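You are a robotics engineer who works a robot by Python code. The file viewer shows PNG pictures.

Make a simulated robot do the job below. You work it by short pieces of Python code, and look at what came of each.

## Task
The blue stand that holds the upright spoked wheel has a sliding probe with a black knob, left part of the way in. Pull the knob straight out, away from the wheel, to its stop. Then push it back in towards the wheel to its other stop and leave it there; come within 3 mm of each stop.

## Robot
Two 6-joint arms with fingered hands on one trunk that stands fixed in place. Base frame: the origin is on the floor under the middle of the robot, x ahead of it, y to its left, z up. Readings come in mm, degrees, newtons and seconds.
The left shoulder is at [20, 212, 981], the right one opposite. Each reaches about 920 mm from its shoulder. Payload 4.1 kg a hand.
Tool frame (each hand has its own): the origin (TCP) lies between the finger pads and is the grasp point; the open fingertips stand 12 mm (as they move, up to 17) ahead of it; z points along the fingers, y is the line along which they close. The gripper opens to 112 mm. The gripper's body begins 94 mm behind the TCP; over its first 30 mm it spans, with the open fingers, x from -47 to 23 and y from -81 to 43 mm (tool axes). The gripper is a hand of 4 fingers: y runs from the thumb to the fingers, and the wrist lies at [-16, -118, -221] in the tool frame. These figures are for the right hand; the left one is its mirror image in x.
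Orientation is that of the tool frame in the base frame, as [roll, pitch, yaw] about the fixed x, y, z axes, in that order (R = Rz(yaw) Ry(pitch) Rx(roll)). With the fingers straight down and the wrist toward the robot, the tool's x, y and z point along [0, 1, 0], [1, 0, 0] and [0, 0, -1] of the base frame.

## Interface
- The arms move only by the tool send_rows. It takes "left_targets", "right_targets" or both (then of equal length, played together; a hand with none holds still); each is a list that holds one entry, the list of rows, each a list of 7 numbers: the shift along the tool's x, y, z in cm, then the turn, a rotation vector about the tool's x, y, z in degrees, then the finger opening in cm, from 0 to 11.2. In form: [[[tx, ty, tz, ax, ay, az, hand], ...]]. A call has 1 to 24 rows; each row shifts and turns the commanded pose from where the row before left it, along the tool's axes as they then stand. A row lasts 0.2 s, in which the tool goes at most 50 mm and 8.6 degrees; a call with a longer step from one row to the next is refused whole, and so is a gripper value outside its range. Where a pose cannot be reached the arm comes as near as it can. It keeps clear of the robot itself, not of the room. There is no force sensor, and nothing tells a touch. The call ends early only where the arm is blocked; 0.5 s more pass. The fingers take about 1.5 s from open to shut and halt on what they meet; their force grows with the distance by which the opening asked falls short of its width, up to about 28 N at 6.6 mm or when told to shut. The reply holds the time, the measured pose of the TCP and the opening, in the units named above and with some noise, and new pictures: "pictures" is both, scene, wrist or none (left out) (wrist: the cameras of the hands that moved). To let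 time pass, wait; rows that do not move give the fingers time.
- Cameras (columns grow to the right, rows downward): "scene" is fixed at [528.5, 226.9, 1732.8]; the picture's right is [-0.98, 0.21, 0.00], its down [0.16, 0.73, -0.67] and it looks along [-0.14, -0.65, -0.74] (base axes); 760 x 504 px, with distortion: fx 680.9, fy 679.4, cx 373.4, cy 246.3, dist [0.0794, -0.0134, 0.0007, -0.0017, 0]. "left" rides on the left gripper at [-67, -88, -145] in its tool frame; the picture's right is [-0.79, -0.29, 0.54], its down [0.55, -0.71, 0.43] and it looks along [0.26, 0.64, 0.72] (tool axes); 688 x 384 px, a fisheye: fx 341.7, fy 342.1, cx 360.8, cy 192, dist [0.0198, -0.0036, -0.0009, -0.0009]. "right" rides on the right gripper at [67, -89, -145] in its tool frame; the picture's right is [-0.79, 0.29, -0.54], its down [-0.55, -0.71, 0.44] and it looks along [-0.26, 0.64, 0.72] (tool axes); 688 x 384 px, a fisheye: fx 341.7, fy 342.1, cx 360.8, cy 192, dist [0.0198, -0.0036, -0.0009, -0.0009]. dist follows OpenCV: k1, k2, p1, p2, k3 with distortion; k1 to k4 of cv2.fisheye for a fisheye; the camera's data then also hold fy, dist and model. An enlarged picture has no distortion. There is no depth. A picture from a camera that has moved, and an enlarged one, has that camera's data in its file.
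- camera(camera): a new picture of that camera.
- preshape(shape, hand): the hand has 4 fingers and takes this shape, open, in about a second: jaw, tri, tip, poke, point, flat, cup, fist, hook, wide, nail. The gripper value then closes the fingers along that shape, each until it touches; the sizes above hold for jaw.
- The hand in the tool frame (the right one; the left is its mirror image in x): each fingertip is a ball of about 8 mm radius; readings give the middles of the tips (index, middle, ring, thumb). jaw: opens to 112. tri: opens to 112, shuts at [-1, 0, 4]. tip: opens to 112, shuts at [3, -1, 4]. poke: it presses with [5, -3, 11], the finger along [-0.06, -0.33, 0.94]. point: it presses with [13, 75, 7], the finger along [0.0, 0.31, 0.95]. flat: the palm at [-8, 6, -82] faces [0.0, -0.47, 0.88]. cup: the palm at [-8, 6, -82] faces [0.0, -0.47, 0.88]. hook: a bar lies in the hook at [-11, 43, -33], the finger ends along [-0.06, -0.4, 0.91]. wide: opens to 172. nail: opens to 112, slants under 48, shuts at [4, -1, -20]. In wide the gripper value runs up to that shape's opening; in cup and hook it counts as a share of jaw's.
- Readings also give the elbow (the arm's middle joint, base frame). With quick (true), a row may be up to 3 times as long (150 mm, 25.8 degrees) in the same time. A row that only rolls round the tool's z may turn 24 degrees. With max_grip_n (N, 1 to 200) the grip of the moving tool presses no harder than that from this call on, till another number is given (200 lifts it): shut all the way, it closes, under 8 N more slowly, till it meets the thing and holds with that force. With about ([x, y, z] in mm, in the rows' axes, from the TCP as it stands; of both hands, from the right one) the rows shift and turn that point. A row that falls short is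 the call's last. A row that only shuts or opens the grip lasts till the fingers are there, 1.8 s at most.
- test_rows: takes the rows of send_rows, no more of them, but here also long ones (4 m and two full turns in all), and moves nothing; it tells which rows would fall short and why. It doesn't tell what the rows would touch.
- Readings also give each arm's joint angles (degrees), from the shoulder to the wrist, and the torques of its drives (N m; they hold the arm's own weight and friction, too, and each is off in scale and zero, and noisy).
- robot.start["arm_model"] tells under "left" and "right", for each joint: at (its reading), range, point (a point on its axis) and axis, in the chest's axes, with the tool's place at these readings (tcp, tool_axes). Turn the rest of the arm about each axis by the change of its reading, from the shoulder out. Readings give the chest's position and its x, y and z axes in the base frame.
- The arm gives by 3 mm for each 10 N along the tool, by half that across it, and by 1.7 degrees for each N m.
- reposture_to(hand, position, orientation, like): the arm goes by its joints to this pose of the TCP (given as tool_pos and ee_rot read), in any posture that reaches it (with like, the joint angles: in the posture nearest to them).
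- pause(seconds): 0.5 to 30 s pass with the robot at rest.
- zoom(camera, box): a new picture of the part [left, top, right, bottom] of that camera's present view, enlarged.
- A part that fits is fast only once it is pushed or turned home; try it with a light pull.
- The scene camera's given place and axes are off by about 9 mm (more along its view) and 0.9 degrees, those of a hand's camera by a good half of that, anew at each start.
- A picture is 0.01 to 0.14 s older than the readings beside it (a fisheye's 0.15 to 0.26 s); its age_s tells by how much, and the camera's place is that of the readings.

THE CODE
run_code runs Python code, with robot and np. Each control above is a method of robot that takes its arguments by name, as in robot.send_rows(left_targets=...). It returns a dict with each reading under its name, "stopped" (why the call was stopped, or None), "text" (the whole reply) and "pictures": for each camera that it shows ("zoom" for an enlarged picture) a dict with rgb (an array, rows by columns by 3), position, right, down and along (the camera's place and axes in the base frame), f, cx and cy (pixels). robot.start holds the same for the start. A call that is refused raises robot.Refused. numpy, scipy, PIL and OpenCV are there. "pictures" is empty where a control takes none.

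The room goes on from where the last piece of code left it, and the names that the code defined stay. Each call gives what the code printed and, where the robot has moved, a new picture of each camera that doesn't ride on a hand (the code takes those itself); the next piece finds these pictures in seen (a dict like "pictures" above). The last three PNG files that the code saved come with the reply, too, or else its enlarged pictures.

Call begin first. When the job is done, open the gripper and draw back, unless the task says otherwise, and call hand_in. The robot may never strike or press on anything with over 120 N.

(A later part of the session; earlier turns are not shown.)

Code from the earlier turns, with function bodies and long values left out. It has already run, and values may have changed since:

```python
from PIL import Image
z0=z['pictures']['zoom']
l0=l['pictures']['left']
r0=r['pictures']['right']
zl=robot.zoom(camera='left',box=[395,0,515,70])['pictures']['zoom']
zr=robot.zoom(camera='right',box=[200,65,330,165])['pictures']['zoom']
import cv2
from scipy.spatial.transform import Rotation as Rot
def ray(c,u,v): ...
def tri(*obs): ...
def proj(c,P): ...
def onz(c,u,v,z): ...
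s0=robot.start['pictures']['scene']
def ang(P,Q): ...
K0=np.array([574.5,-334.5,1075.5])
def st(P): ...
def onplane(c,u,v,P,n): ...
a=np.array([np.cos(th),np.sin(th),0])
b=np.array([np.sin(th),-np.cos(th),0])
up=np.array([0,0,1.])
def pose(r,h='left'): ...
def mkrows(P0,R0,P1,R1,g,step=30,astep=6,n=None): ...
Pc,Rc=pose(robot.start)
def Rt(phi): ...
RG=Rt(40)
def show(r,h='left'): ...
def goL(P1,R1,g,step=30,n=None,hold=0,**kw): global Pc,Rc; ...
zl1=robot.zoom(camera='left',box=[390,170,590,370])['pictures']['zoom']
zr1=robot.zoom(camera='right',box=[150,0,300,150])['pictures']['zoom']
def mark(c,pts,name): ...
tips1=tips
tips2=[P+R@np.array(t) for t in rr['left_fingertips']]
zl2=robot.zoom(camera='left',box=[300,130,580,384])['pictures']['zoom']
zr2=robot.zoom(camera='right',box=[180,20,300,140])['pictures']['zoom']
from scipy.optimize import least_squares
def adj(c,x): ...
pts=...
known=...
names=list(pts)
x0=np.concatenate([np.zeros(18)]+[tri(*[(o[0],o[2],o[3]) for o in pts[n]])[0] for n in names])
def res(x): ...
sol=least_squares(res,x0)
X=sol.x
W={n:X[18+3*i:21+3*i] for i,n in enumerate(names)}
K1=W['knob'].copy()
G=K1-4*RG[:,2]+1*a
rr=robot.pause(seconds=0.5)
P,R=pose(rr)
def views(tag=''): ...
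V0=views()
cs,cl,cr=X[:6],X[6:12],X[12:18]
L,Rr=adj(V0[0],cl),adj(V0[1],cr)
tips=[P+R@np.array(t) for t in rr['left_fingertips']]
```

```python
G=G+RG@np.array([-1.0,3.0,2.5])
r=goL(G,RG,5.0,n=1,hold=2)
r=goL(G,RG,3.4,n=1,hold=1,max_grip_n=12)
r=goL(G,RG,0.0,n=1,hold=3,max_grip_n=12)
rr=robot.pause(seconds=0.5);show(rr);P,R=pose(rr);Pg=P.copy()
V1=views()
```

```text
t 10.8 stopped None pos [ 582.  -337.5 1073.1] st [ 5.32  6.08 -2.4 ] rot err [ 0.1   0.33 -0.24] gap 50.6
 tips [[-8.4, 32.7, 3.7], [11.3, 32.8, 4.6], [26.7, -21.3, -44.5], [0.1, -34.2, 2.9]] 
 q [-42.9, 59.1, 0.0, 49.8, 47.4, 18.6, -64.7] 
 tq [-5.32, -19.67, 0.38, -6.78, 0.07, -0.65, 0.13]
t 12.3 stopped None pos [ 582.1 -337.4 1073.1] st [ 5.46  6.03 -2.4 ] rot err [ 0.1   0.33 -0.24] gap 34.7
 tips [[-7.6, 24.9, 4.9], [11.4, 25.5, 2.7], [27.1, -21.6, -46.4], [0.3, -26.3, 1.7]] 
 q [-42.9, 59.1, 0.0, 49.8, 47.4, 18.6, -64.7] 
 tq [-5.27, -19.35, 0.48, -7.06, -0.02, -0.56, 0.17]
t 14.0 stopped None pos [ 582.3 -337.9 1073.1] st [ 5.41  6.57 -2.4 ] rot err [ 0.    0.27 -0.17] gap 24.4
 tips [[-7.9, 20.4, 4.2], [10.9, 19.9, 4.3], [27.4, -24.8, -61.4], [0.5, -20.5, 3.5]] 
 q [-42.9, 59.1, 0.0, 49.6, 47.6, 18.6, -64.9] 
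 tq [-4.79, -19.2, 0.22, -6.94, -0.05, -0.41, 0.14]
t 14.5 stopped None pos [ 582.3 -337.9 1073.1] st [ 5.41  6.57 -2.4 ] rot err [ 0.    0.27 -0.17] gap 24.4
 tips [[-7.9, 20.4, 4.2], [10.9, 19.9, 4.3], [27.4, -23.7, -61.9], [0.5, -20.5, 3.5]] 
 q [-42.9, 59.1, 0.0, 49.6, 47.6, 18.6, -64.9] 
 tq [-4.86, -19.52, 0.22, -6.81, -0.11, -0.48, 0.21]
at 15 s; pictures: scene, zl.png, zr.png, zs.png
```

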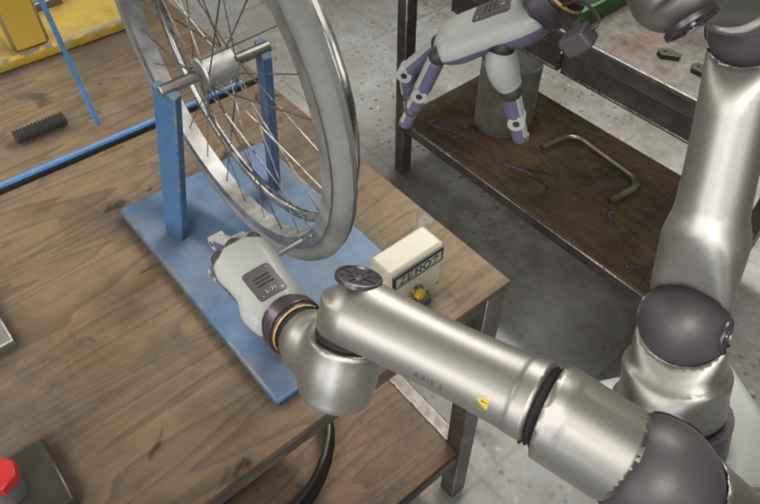

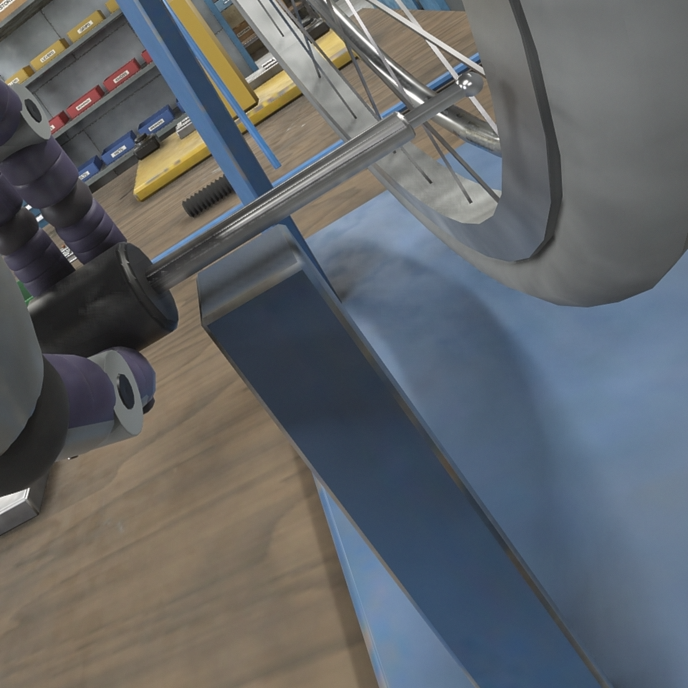

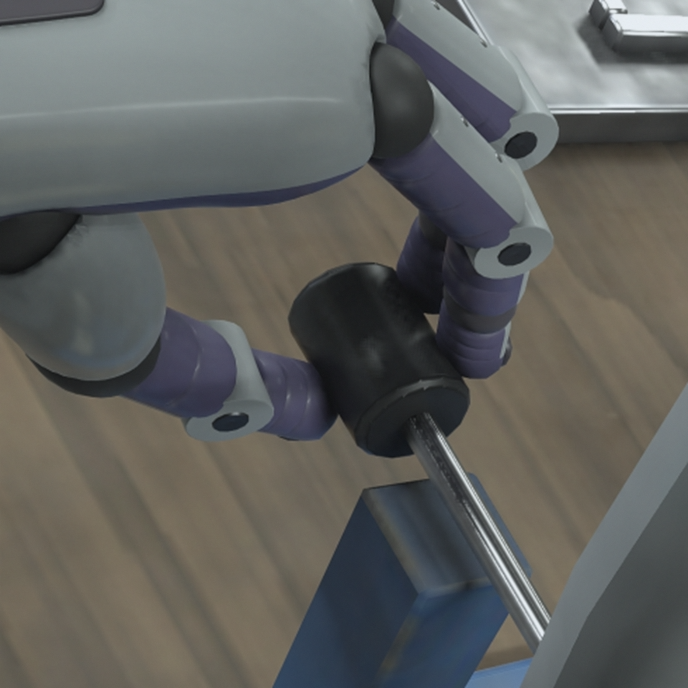

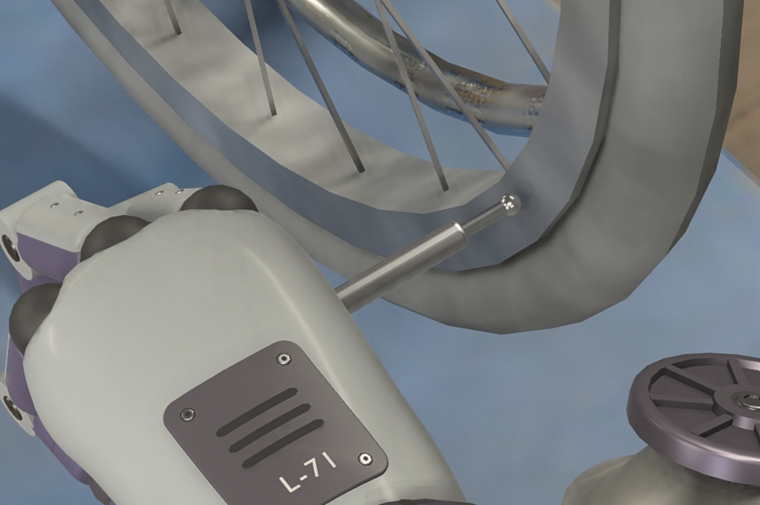

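```python
S1=V1[2];g1=cv2.cvtColor(S1['rgb'],cv2.COLOR_RGB2GRAY)
tpl=g1[205-13:205+14,511-13:511+14].copy()
Sa=adj(S1,cs);B0=onz(Sa,511,205,W['ball'][2])
def probe(S):
    g=cv2.cvtColor(S['rgb'],cv2.COLOR_RGB2GRAY);m=cv2.matchTemplate(g,tpl,cv2.TM_CCOEFF_NORMED)
    mask=np.zeros(m.shape,np.uint8)
    p0=proj(Sa,B0-30*a)-13;p1=proj(Sa,B0+80*a)-13
    cv2.line(mask,tuple(int(v) for v in p0),tuple(int(v) for v in p1),255,21)
    _,sc,_,(u,v)=cv2.minMaxLoc(m,mask)
    d=onz(Sa,u+13,v+13,B0[2])-B0
    return round(d@a,1),round(d@b,1),round(sc,2)
def sz(): return robot.zoom(camera='scene',box=[220,195,350,295])['pictures']['zoom']
def stepto(s,g=0.0):
    global Pc
    T=G+s*a
    r=robot.send_rows(left_targets=[mkrows(Pc,Rc,T,RG,g,n=2)+[[0,0,0,0,0,0,g]]]);Pc=T
    P,R=pose(r);m=probe(sz())
    print('cmd',s,'hand',RG.T@(P-Pg),'rot',np.degrees(Rot.from_matrix(RG.T@R).as_rotvec()),'probe',m,'gap',r['left_finger_gap'],r['stopped'],'tq',r['left_joint torques'],'\n   ',r['left_fingertips'])
    return m[0]
for s in (3,6,9):
    m=stepto(s)
    if s-m>3: break
V2=views()
```

```text
cmd 3 hand [ 0.82 -1.59 -1.99] rot [-0.    0.06 -0.08] probe (np.float64(1.0), np.float64(-0.1), 0.98) gap 24.4 None tq [-3.55, -19.69, 0.15, -7.27, -0.31, -0.8, 0.11] 
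    [[-7.9, 20.4, 4.2], [10.9, 19.9, 4.3], [27.4, -23.7, -61.9], [0.5, -20.5, 3.5]]
cmd 6 hand [ 5.73 -0.26 -0.74] rot [ 0.2   0.19 -0.23] probe (np.float64(4.9), np.float64(-0.1), 0.91) gap 24.4 None tq [-4.09, -20.62, 0.4, -8.2, -0.2, -1.04, 0.15] 
    [[-7.9, 20.4, 4.2], [10.9, 19.9, 4.3], [27.4, -23.7, -61.9], [0.5, -20.5, 3.5]]
cmd 9 hand [ 8.28 -0.64 -0.53] rot [ 0.2   0.19 -0.23] probe (np.float64(7.7), np.float64(-0.1), 0.9) gap 24.3 None tq [-4.1, -21.41, 0.25, -8.64, -0.15, -1.23, 0.19] 
    [[-7.9, 20.4, 4.2], [10.6, 19.5, 4.0], [27.4, -23.7, -61.9], [0.5, -20.5, 3.5]]
at 17 s; pictures: scene, zl.png, zr.png, zs.png
```

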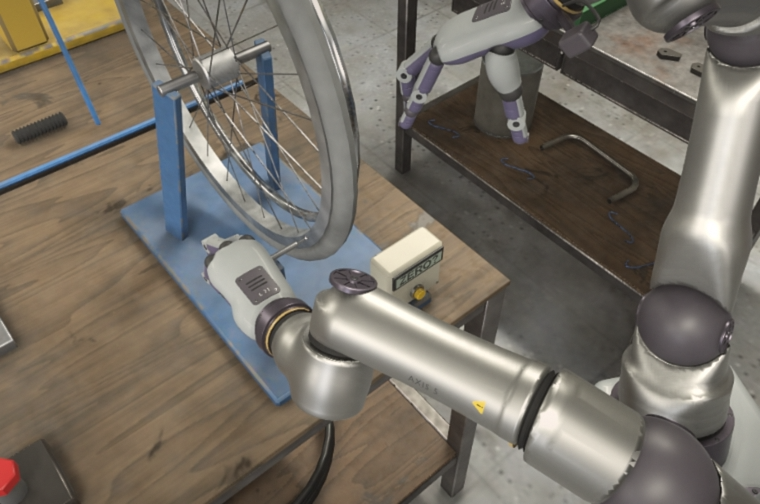

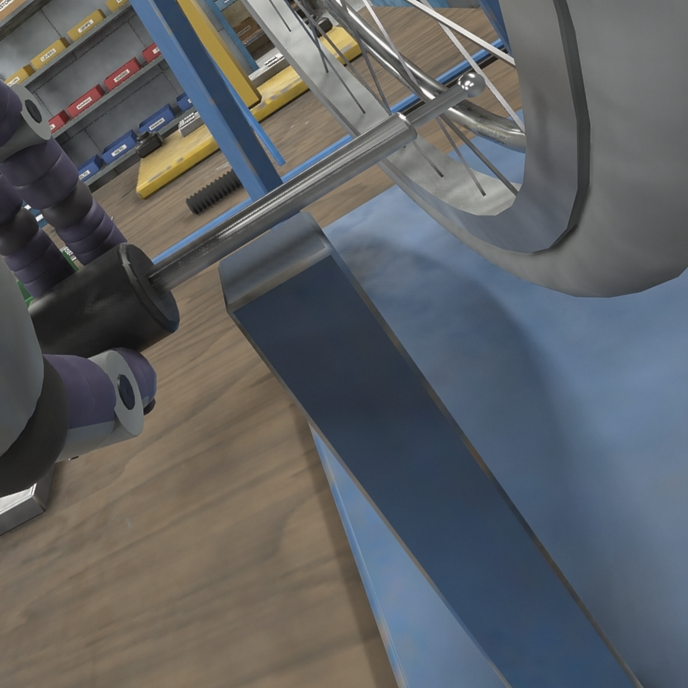

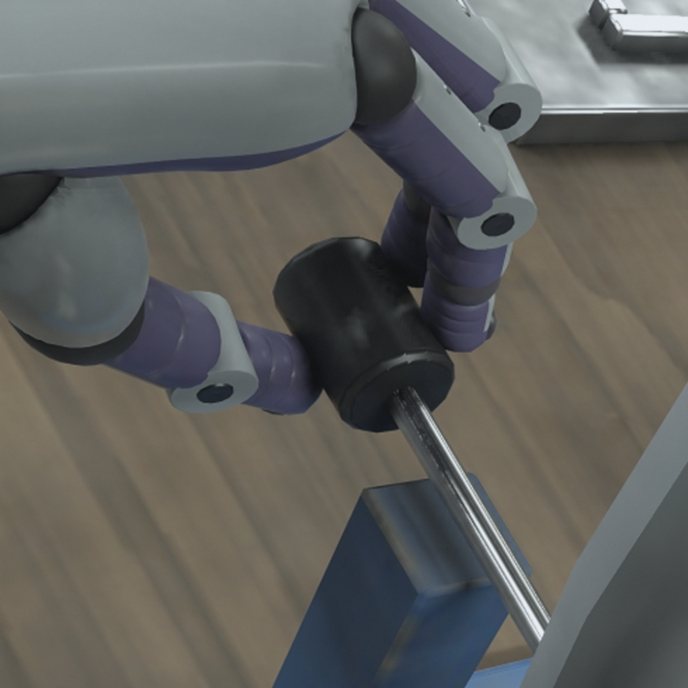

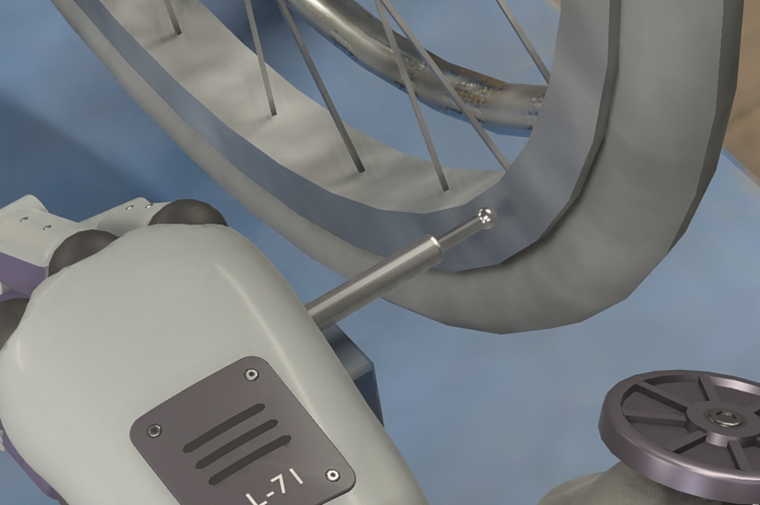

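```python
last=7.7
for s in (12,15,18,21,24,27,30):
    m=stepto(s)
    if s-m>3.2: break
V3=views()
```

```text
cmd 12 hand [ 9.62 -0.31  0.13] rot [ 0.1   0.27 -0.17] probe (np.float64(10.6), np.float64(-0.0), 0.93) gap 24.3 None tq [-3.91, -20.71, 0.41, -8.57, -0.18, -1.23, 0.18] 
    [[-7.8, 20.2, 4.0], [10.6, 19.5, 4.0], [27.4, -23.7, -61.9], [0.5, -20.5, 3.5]]
cmd 15 hand [12.8  -0.34 -1.33] rot [ 0.1 -0.  -0. ] probe (np.float64(12.8), np.float64(-0.0), 0.91) gap 24.3 None tq [-3.02, -20.67, 0.22, -8.4, -0.33, -1.62, 0.04] 
    [[-7.8, 20.2, 4.0], [10.6, 19.5, 4.0], [27.4, -23.7, -61.9], [0.5, -20.5, 3.5]]
cmd 18 hand [13.56 -0.81 -1.73] rot [0.1  0.08 0.06] probe (np.float64(12.8), np.float64(-0.0), 0.91) gap 24.1 None tq [-0.78, -21.07, 0.04, -8.44, -0.78, -2.14, -0.06] 
    [[-8.5, 18.9, 4.1], [10.6, 19.5, 4.0], [27.4, -23.7, -61.9], [-1.4, -19.9, 3.2]]
at 19 s; pictures: scene, zl.png, zr.png, zs.png
```

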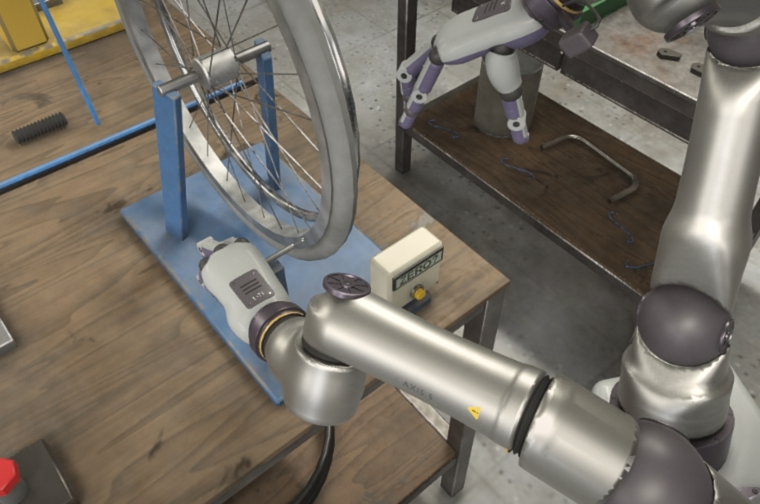

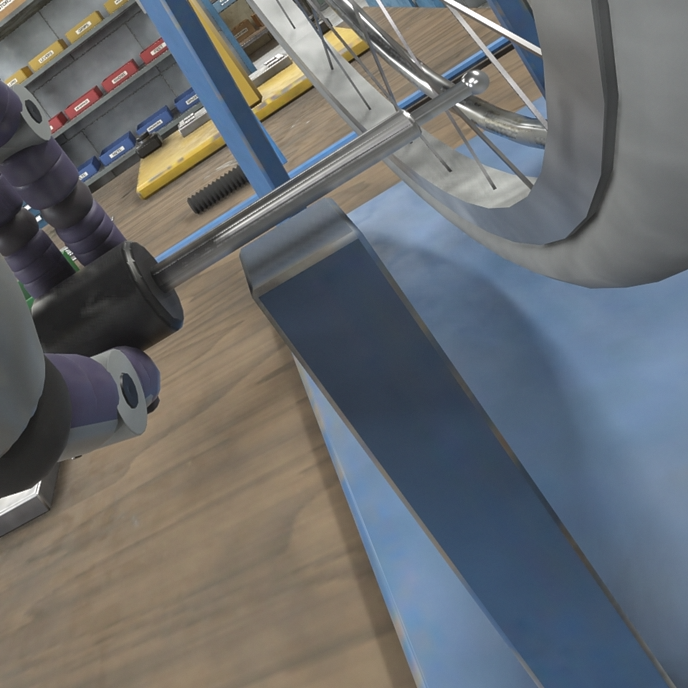

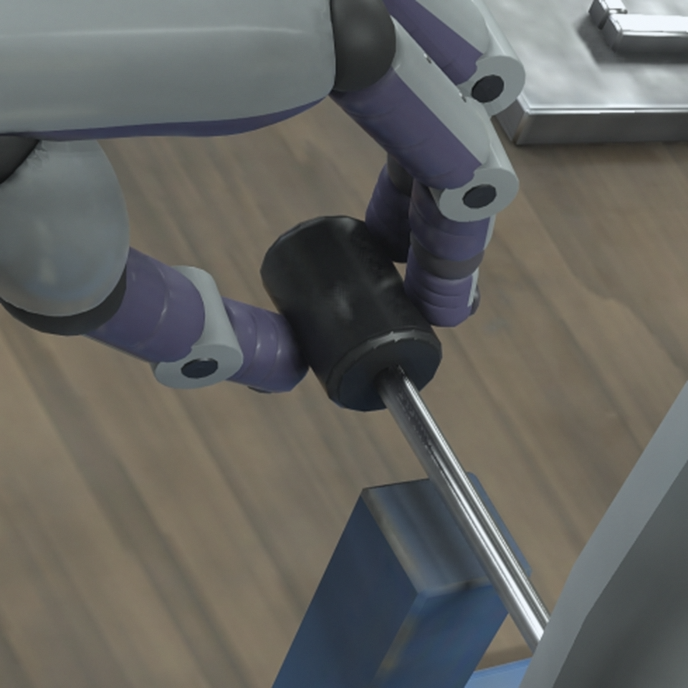

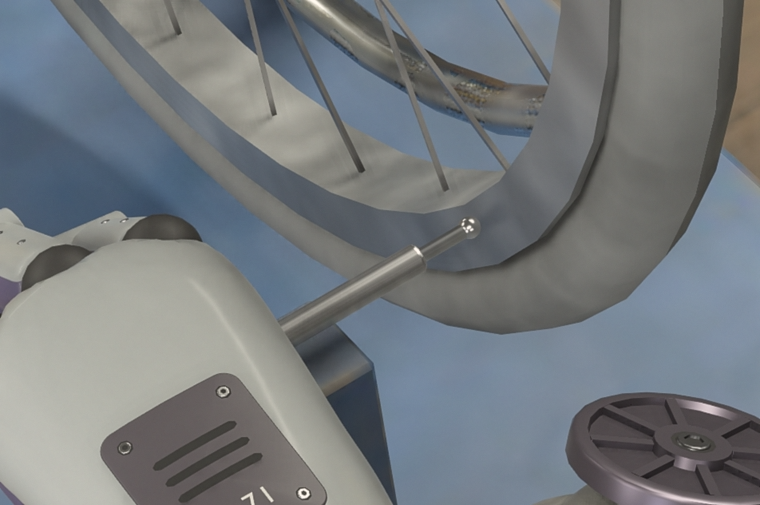

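```python
m=stepto(20.5)
rr=robot.pause(seconds=0.7);show(rr);print(probe(sz()))
V4=views()
```

```text
cmd 20.5 hand [14.59 -1.08 -0.77] rot [ 0.1  -0.06  0.08] probe (np.float64(12.8), np.float64(-0.0), 0.91) gap 23.4 None tq [0.25, -21.1, 0.33, -9.19, -1.06, -2.72, -0.1] 
    [[-8.0, 19.1, 3.7], [11.4, 18.8, 5.1], [27.0, -24.4, -63.2], [-1.4, -19.9, 3.2]]
t 20.5 stopped None pos [ 595.1 -329.9 1073. ] st [20.44  5.25 -2.5 ] rot err [ 0.1  -0.06  0.08] gap 23.4
 tips [[-8.0, 19.1, 3.7], [11.4, 18.8, 5.1], [27.0, -24.4, -63.2], [-1.4, -19.9, 3.2]] 
 q [-41.5, 60.7, 0.0, 45.8, 45.4, 21.6, -62.9] 
 tq [-0.29, -21.57, 0.24, -9.15, -0.9, -2.71, -0.13]
(np.float64(12.8), np.float64(-0.0), 0.91)
at 21 s; pictures: scene, zl.png, zr.png, zs.png
```

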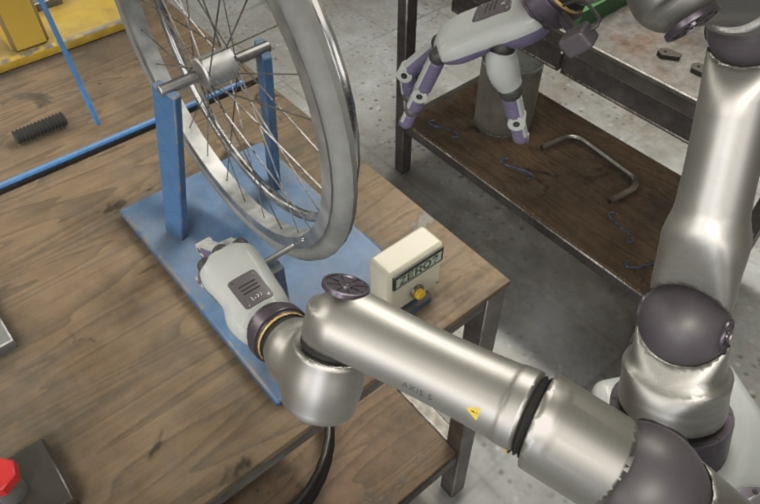

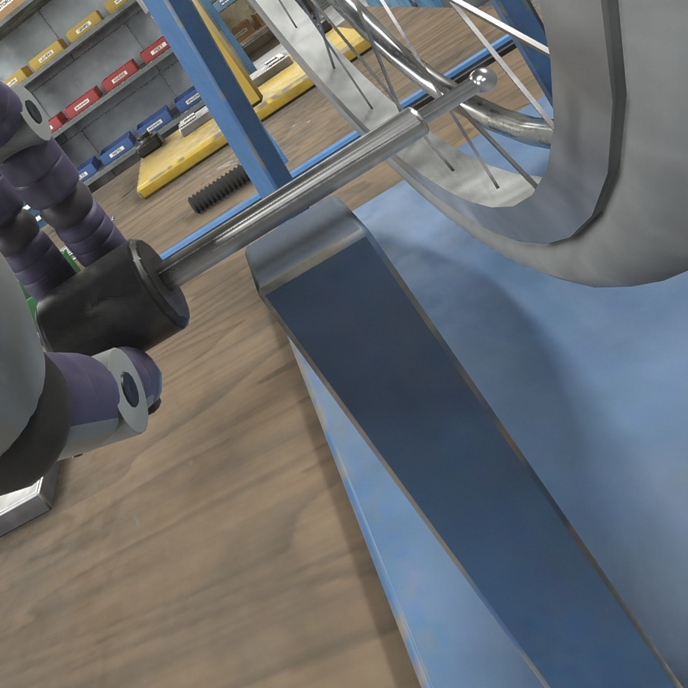

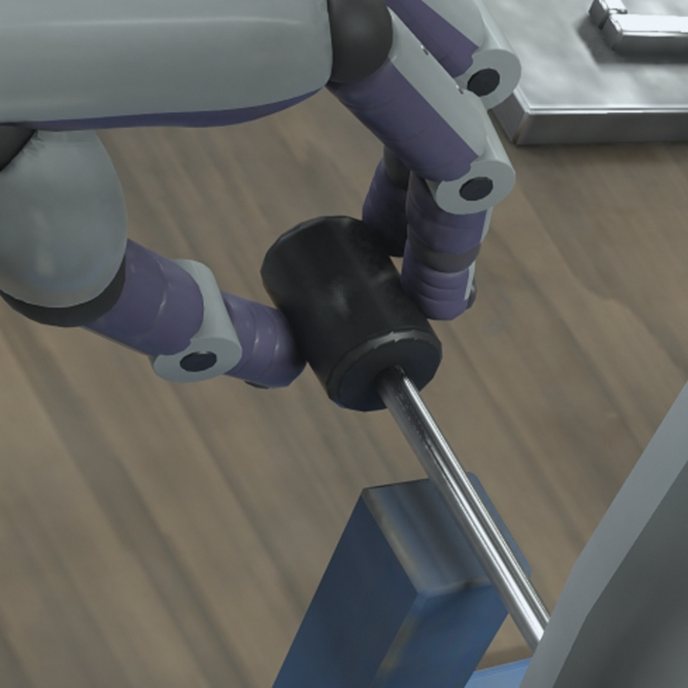

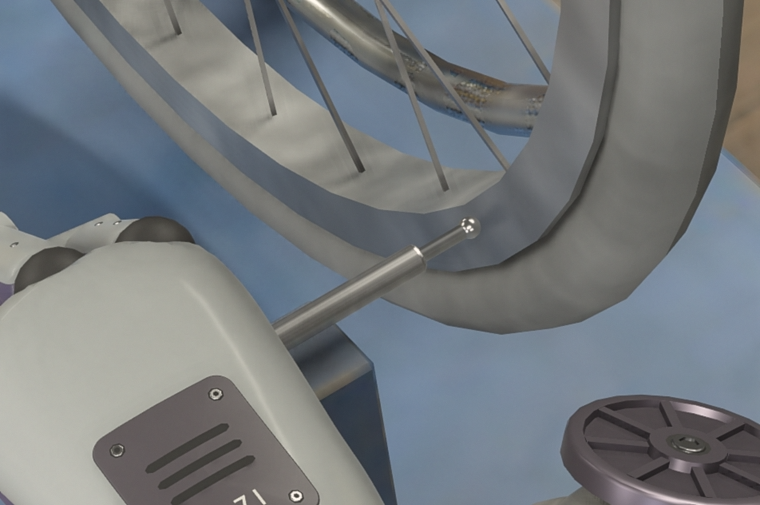

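```python
R1=V1[1];gr=cv2.cvtColor(R1['rgb'],cv2.COLOR_RGB2GRAY)
tplk=gr[385:455,370:455].copy()
Ra=adj(R1,cr);F0=onz(Ra,370+47,385+33,K1[2])
def knob(Q):
    g=cv2.cvtColor(Q['rgb'],cv2.COLOR_RGB2GRAY);m=cv2.matchTemplate(g,tplk,cv2.TM_CCOEFF_NORMED)
    mask=np.zeros(m.shape,np.uint8);mask[300:480,320:430]=255
    _,sc,_,(u,v)=cv2.minMaxLoc(m,mask);d=onz(Ra,u+47,v+33,K1[2])-F0
    return float(round(d@a,1)),float(round(d@b,1)),round(sc,2)
def rz(): return robot.zoom(camera='right',box=[195,45,295,145])['pictures']['zoom']
print([knob(v[1]) for v in (V1,V2,V3,V4)])
for s in (14,9,4,1,-2):
    m=stepto(s);k=knob(rz());print('   knob',k)
V5=views()
```

```text
[(0.0, 0.0, 1.0), (7.0, -0.1, 0.97), (13.1, -0.2, 0.94), (13.1, -0.2, 0.93)]
cmd 14 hand [13.91  0.12 -0.81] rot [-0.    0.19 -0.23] probe (np.float64(12.8), np.float64(-0.0), 0.91) gap 23.4 None tq [-5.35, -20.73, 0.21, -7.0, 0.02, -0.47, 0.11] 
    [[-8.0, 19.1, 3.7], [11.4, 18.8, 5.1], [27.0, -24.4, -63.2], [0.4, -20.1, 3.0]]
   knob (12.8, -0.1, 0.94)
cmd 9 hand [ 7.93 -0.84 -1.62] rot [-0.    0.19 -0.23] probe (np.float64(9.6), np.float64(0.1), 0.92) gap 23.4 None tq [-6.48, -19.66, 0.18, -6.21, 0.11, -0.02, 0.17] 
    [[-8.0, 19.1, 3.7], [11.4, 18.8, 5.1], [27.0, -24.4, -63.2], [1.1, -20.6, 3.1]]
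   knob (10.3, -0.2, 0.95)
cmd 4 hand [ 5.24 -0.32 -0.53] rot [-0.    0.19 -0.23] probe (np.float64(5.1), np.float64(0.1), 0.92) gap 22.9 None tq [-6.56, -19.1, 0.29, -6.14, 0.07, 0.17, 0.2] 
    [[-8.0, 19.1, 3.7], [11.4, 18.8, 5.1], [27.0, -24.4, -63.2], [1.1, -20.6, 3.1]]
   knob (5.3, -0.0, 0.97)
cmd 1 hand [ 1.67 -0.64 -1.58] rot [-0.    0.13 -0.15] probe (np.float64(1.2), np.float64(0.1), 0.96) gap 22.3 None tq [-6.36, -18.48, 0.36, -5.48, 0.05, 0.17, 0.18] 
    [[-8.0, 19.1, 3.7], [11.4, 18.8, 5.1], [27.0, -24.4, -63.2], [1.1, -20.6, 3.1]]
   knob (1.9, 0.0, 0.98)
cmd -2 hand [-1.78 -1.15 -1.09] rot [-0.2   0.27 -0.17] probe (np.float64(-1.6), np.float64(0.0), 0.93) gap 22.7 None tq [-6.02, -18.05, 0.34, -4.95, 0.11, 0.32, 0.13] 
    [[-7.6, 20.4, 4.6], [10.9, 21.0, 5.3], [27.0, -24.4, -63.2], [1.1, -20.6, 3.1]]
   knob (-1.4, 0.0, 0.98)
at 25 s; pictures: scene, zl.png, zr.png, zs.png
```

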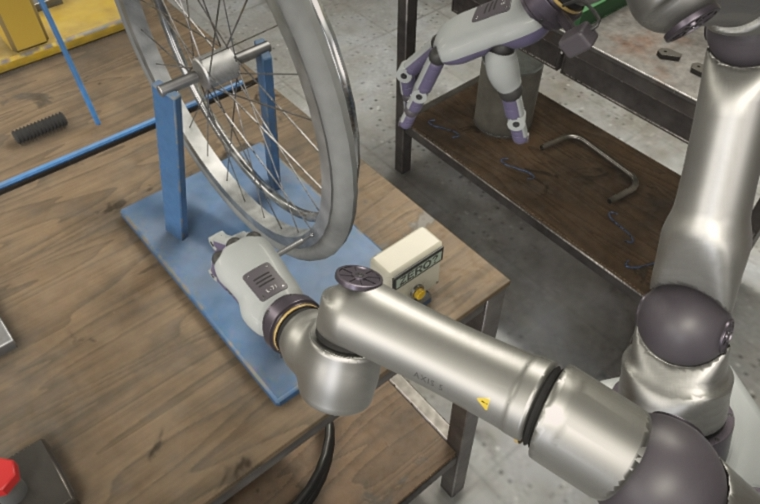

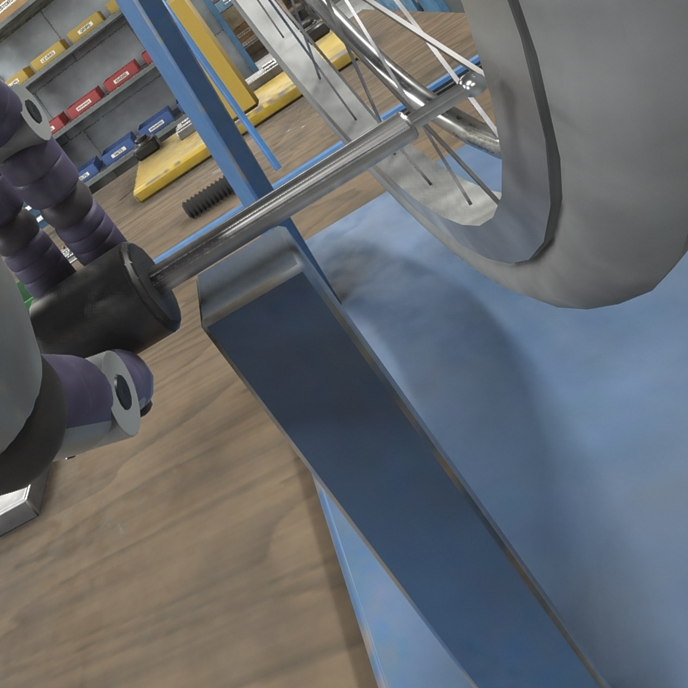

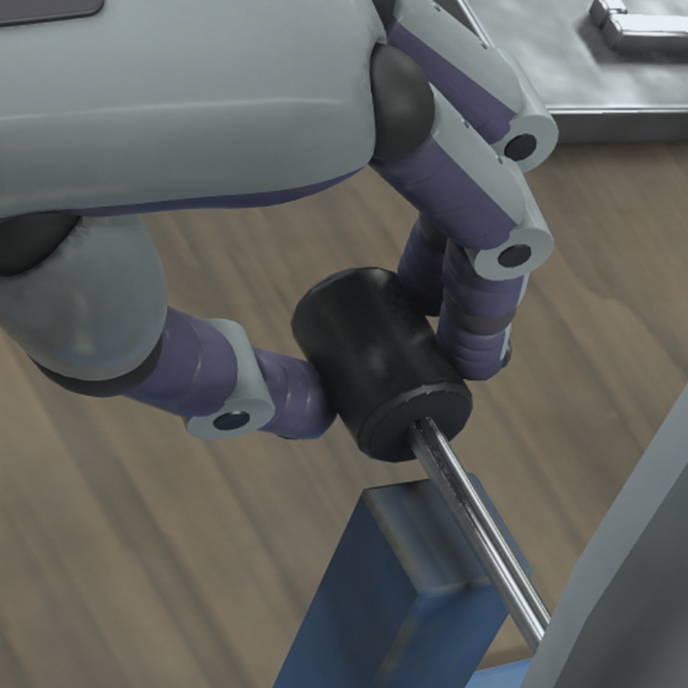

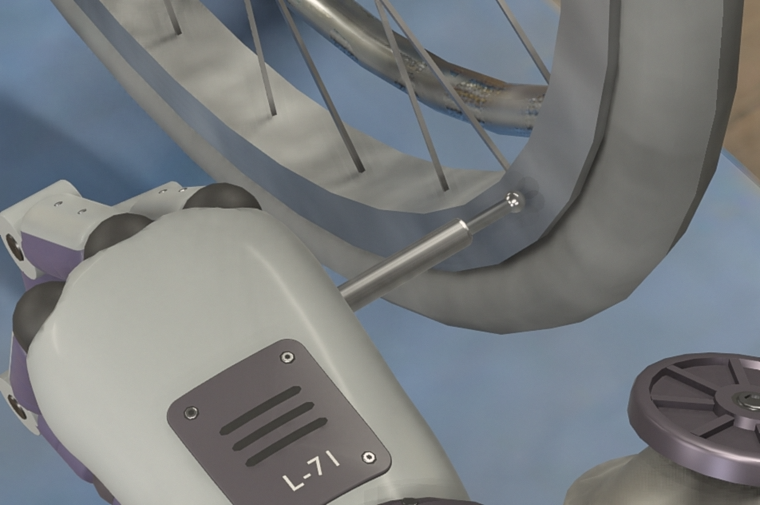

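```python
for s in (-4.5,-7,-9.5,-12,-14.5,-17):
    m=stepto(s);k=knob(rz());print('   knob',k)
    if k[0]-s>3.5: break
V6=views()
```

```text
cmd -4.5 hand [-4.11 -1.36 -0.23] rot [ 0.    0.21 -0.09] probe (np.float64(-4.1), np.float64(-0.1), 0.91) gap 22.9 None tq [-6.55, -18.98, 0.27, -6.08, 0.1, -0.02, 0.28] 
    [[-7.6, 20.4, 4.6], [10.9, 21.0, 5.3], [27.0, -24.4, -63.2], [1.1, -20.6, 3.1]]
   knob (-4.2, 0.1, 0.98)
cmd -7 hand [-6.21 -1.52 -0.49] rot [ 0.    0.21 -0.09] probe (np.float64(-5.5), np.float64(0.1), 0.88) gap 23.4 None tq [-7.31, -19.21, 0.38, -6.43, 0.36, 0.29, 0.24] 
    [[-7.6, 20.4, 4.6], [10.9, 21.0, 5.3], [27.0, -24.4, -63.2], [1.1, -20.6, 3.1]]
   knob (-6.1, 0.1, 0.97)
cmd -9.5 hand [-7.68 -0.81 -0.94] rot [-0.1   0.47 -0.25] probe (np.float64(-5.5), np.float64(0.1), 0.88) gap 23.4 None tq [-8.87, -18.91, 0.31, -6.26, 0.62, 0.98, 0.37] 
    [[-7.6, 20.4, 4.6], [10.9, 21.0, 5.3], [27.0, -24.4, -63.2], [1.8, -20.0, 3.1]]
   knob (-7.2, 0.2, 0.97)
cmd -12 hand [-8.48 -1.06 -2.32] rot [-0.3   0.41 -0.18] probe (np.float64(-5.5), np.float64(0.1), 0.87) gap 24.0 None tq [-10.11, -17.88, 0.27, -4.5, 0.73, 1.91, 0.57] 
    [[-7.6, 20.4, 4.6], [10.9, 21.0, 5.3], [27.0, -24.4, -63.2], [0.7, -20.0, 2.6]]
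   knob (-7.5, 0.1, 0.96)
at 28 s; pictures: scene, zl.png, zr.png, zs.png
```

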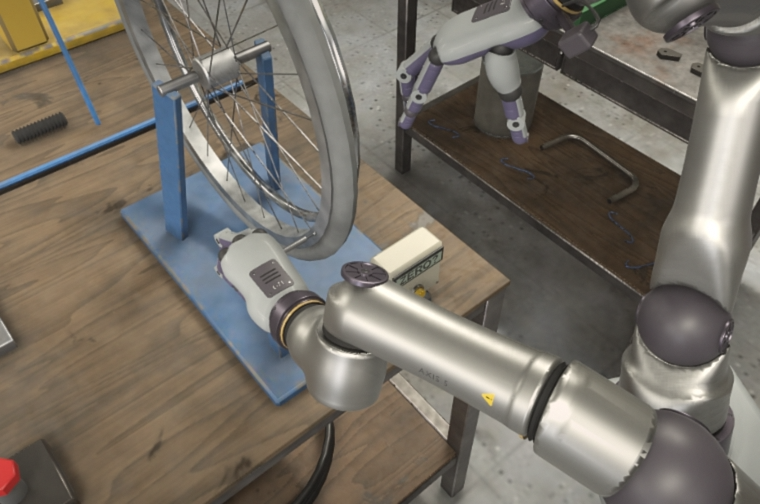

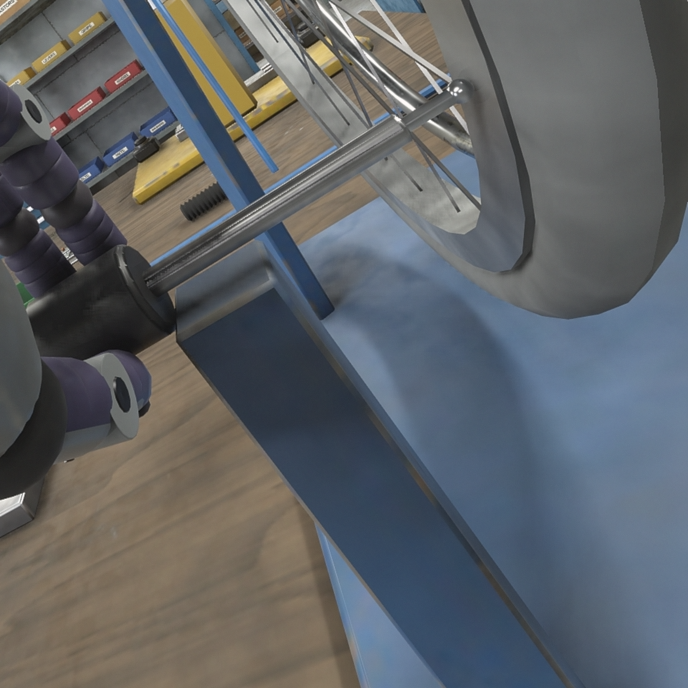

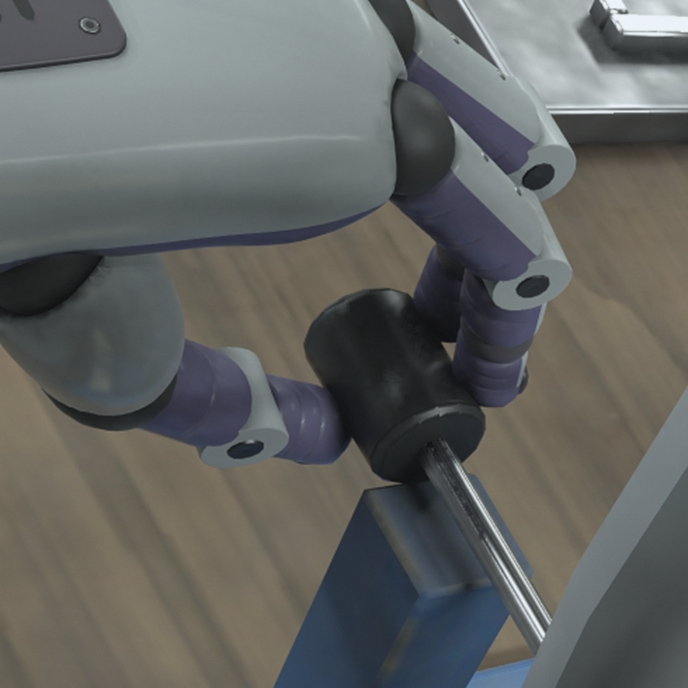

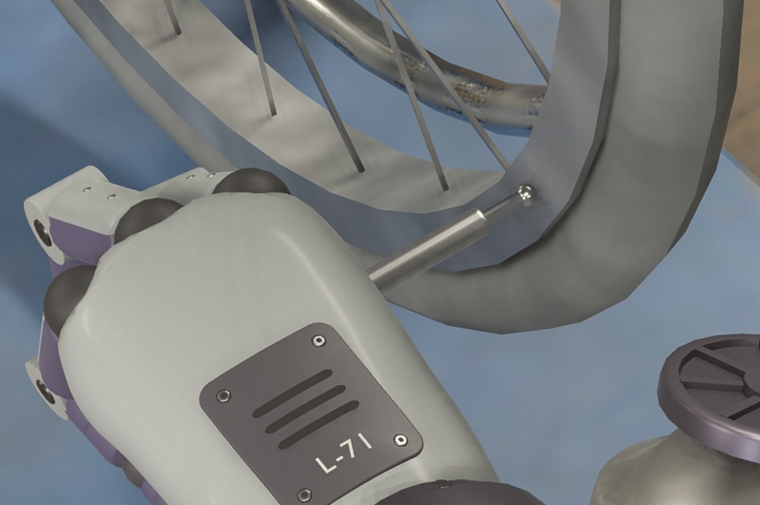

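```python
m=stepto(-14);print(knob(rz()))
robot.pause(seconds=0.5);print(knob(rz()))
m=stepto(-10);print(knob(rz()))
V7=views()
```

```text
cmd -14 hand [-10.31  -2.52  -0.81] rot [-0.1   0.41 -0.18] probe (np.float64(-5.5), np.float64(0.1), 0.88) gap 23.8 None tq [-10.87, -18.54, 0.1, -4.97, 0.81, 1.73, 0.58] 
    [[-7.6, 20.4, 4.6], [10.9, 21.0, 5.3], [27.0, -24.4, -63.2], [0.7, -20.0, 2.6]]
(-7.5, 0.3, 0.91)
(-7.5, 0.1, 0.88)
cmd -10 hand [-9.95 -2.55 -0.83] rot [ 0.    0.14 -0.01] probe (np.float64(-5.5), np.float64(0.1), 0.87) gap 23.0 None tq [-7.19, -17.42, 0.15, -5.75, 0.4, 0.76, 0.32] 
    [[-7.6, 20.4, 4.6], [10.9, 21.0, 5.3], [27.0, -24.4, -63.2], [-0.1, -20.2, 2.6]]
(-7.2, 0.0, 0.91)
at 30 s; pictures: scene, zl.png, zr.png, zs.png
```

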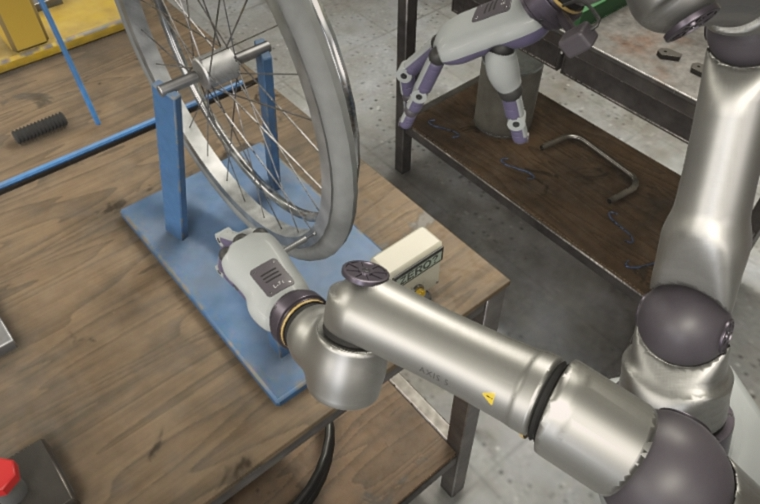

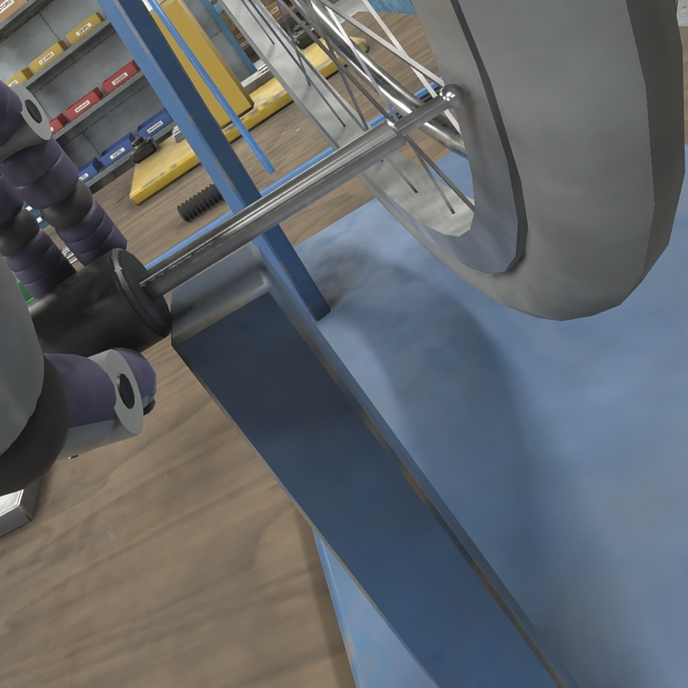

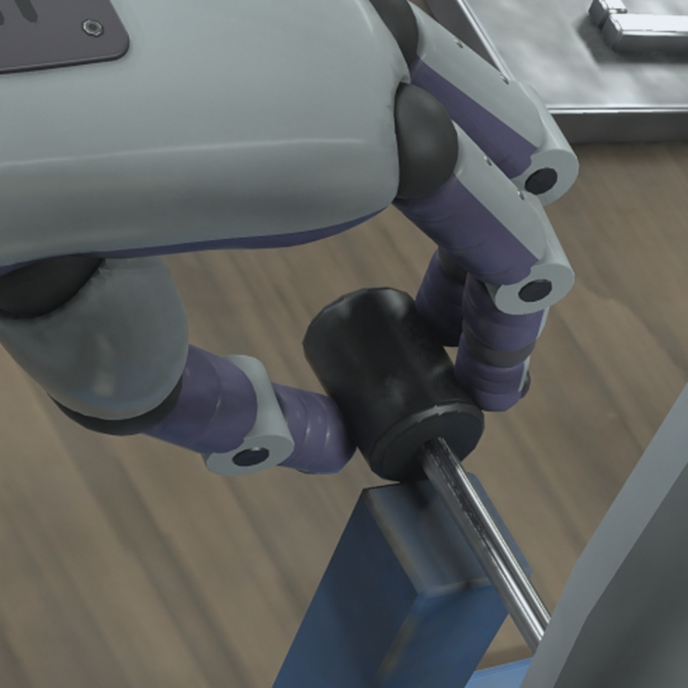

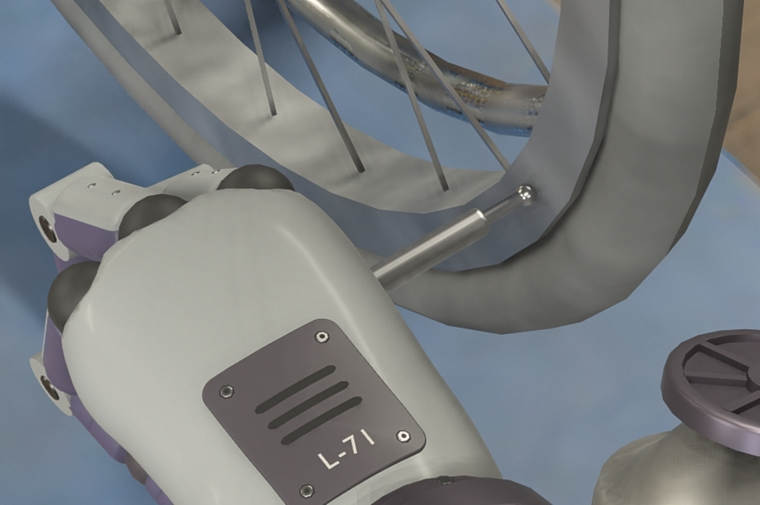

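```python
r=goL(Pc,RG,3.4,n=1,hold=2)
r=goL(Pc,RG,5.0,n=1,hold=2)
print(knob(rz()),probe(sz()))
V8=views()
```

```text
t 31.3 stopped None pos [ 571.5 -339.4 1074.3] st [-4.9  3.  -1.2] rot err [ 0.1   0.21 -0.09] gap 32.8
 tips [[-7.6, 24.3, 3.5], [11.1, 25.0, 4.3], [27.5, -22.1, -46.3], [-0.1, -24.7, 2.6]] 
 q [-43.6, 58.3, 0.0, 51.6, 48.9, 17.5, -66.1] 
 tq [-5.2, -19.49, 0.12, -7.14, 0.01, -0.56, 0.18]
t 32.5 stopped None pos [ 571.5 -339.4 1074.3] st [-4.9  3.  -1.2] rot err [ 0.1   0.21 -0.09] gap 48.1
 tips [[-8.3, 32.6, 4.4], [11.6, 33.1, 4.1], [26.9, -20.5, -45.0], [1.1, -33.7, 2.6]] 
 q [-43.6, 58.3, 0.0, 51.6, 48.9, 17.5, -66.1] 
 tq [-5.08, -19.42, 0.5, -7.07, 0.0, -0.56, 0.18]
(-7.2, 0.2, 0.8) (np.float64(-5.5), np.float64(0.1), 0.88)
at 33 s; pictures: scene, zl.png, zr.png, zs.png
```

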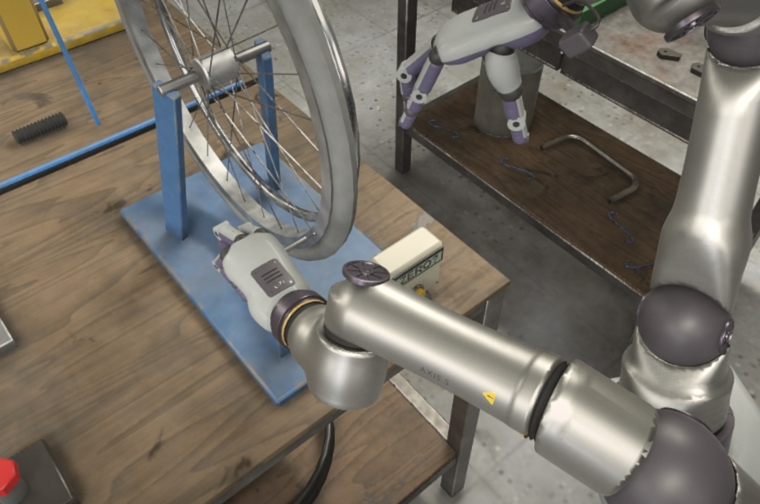

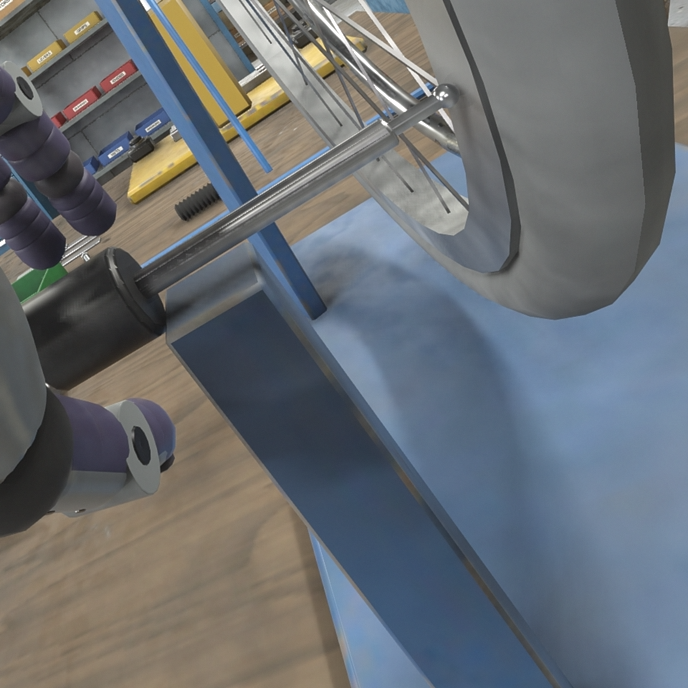

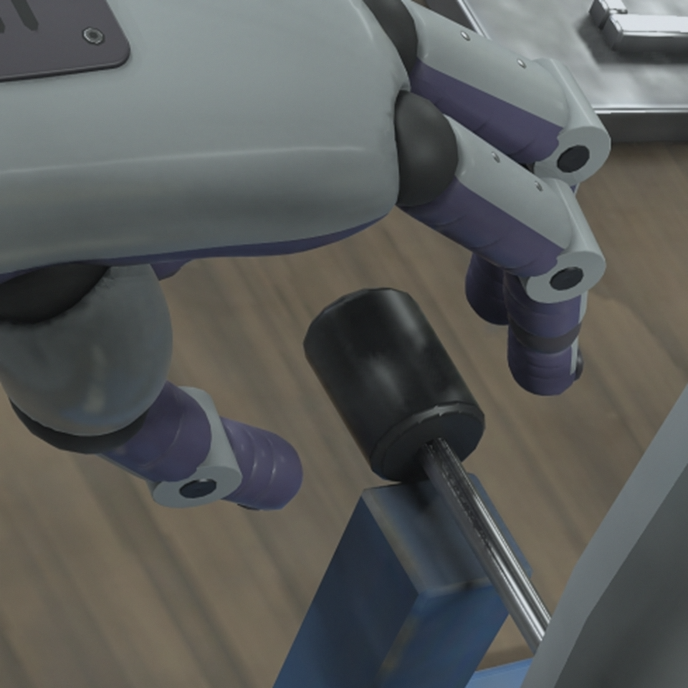

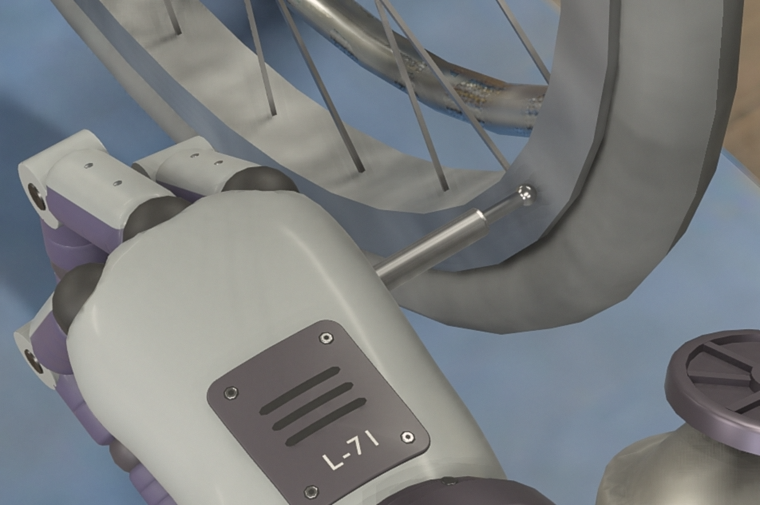

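```python
r=goL(K0-RG[:,2]*40+4*a-2*up,RG,5.5,step=12)
r=goL(K0-RG[:,2]*90,RG,8.0,step=20)
Ps,Rs=pose(robot.start)
rows=mkrows(Pc,Rc,Ps,Rs,11.2,step=20)
t=robot.test_rows(left_targets=[rows])['text'];print(t)
if t.startswith('every row'): r=goL(Ps,Rs,11.2,step=20)
robot.pause(seconds=2)
Q=rz();print(knob(Q),probe(sz()))
zf=robot.zoom(camera='scene',box=[200,200,360,320])['pictures']['zoom']
Image.fromarray(np.vstack([z0['rgb'],zf['rgb']])).save('cmp.png');Image.fromarray(Q['rgb']).save('zr.png')
```

```text
t 33.7 stopped None pos [ 565.9 -307.9 1104.1] st [  4.41 -27.61  28.6 ] rot err [ 0.1   0.21 -0.09] gap 54.2
 tips [[-8.8, 35.1, 4.3], [11.1, 34.4, 3.6], [26.9, -20.5, -45.0], [-0.6, -35.5, 2.7]] 
 q [-42.7, 52.3, 0.0, 56.5, 47.7, 18.9, -65.1] 
 tq [-5.18, -18.17, 0.33, -7.21, -0.07, -0.47, 0.2]
t 34.7 stopped None pos [ 548.3 -281.8 1143.5] st [  0.58 -58.85  68.  ] rot err [ 0.1   0.21 -0.09] gap 80.3
 tips [[-9.7, 48.4, 3.7], [10.8, 47.2, 3.5], [26.9, -20.5, -45.0], [-0.1, -49.3, 2.5]] 
 q [-43.5, 45.4, 0.0, 61.9, 43.4, 19.4, -60.4] 
 tq [-4.66, -16.17, 0.16, -7.54, -0.13, -0.57, 0.24]
every row is in reach
left fingertips at the last pose, as now bent (base frame): [[357.0, -49.0, 1227.0], [368.0, -31.0, 1227.0], [316.0, 18.0, 1275.0], [278.0, 8.0, 1227.0]]
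t 38.9 stopped None pos [ 321.2  -16.3 1230.7] st [ -81.23 -398.51  155.2 ] rot err [ 38.9   11.61 -31.6 ] gap 107.1
 tips [[-11.4, 62.3, 4.6], [10.6, 64.0, 5.1], [26.9, -20.5, -45.0], [0.3, -64.6, 1.7]] 
 q [-64.4, 6.4, 0.0, 92.4, -30.1, 68.9, 36.7] 
 tq [-1.2, -3.59, 0.29, -6.55, -1.21, -0.7, 0.14]
(-5.6, -3.4, 0.71) (np.float64(-5.5), np.float64(0.1), 0.86)
at 41 s; pictures: scene, cmp.png, zr.png
```

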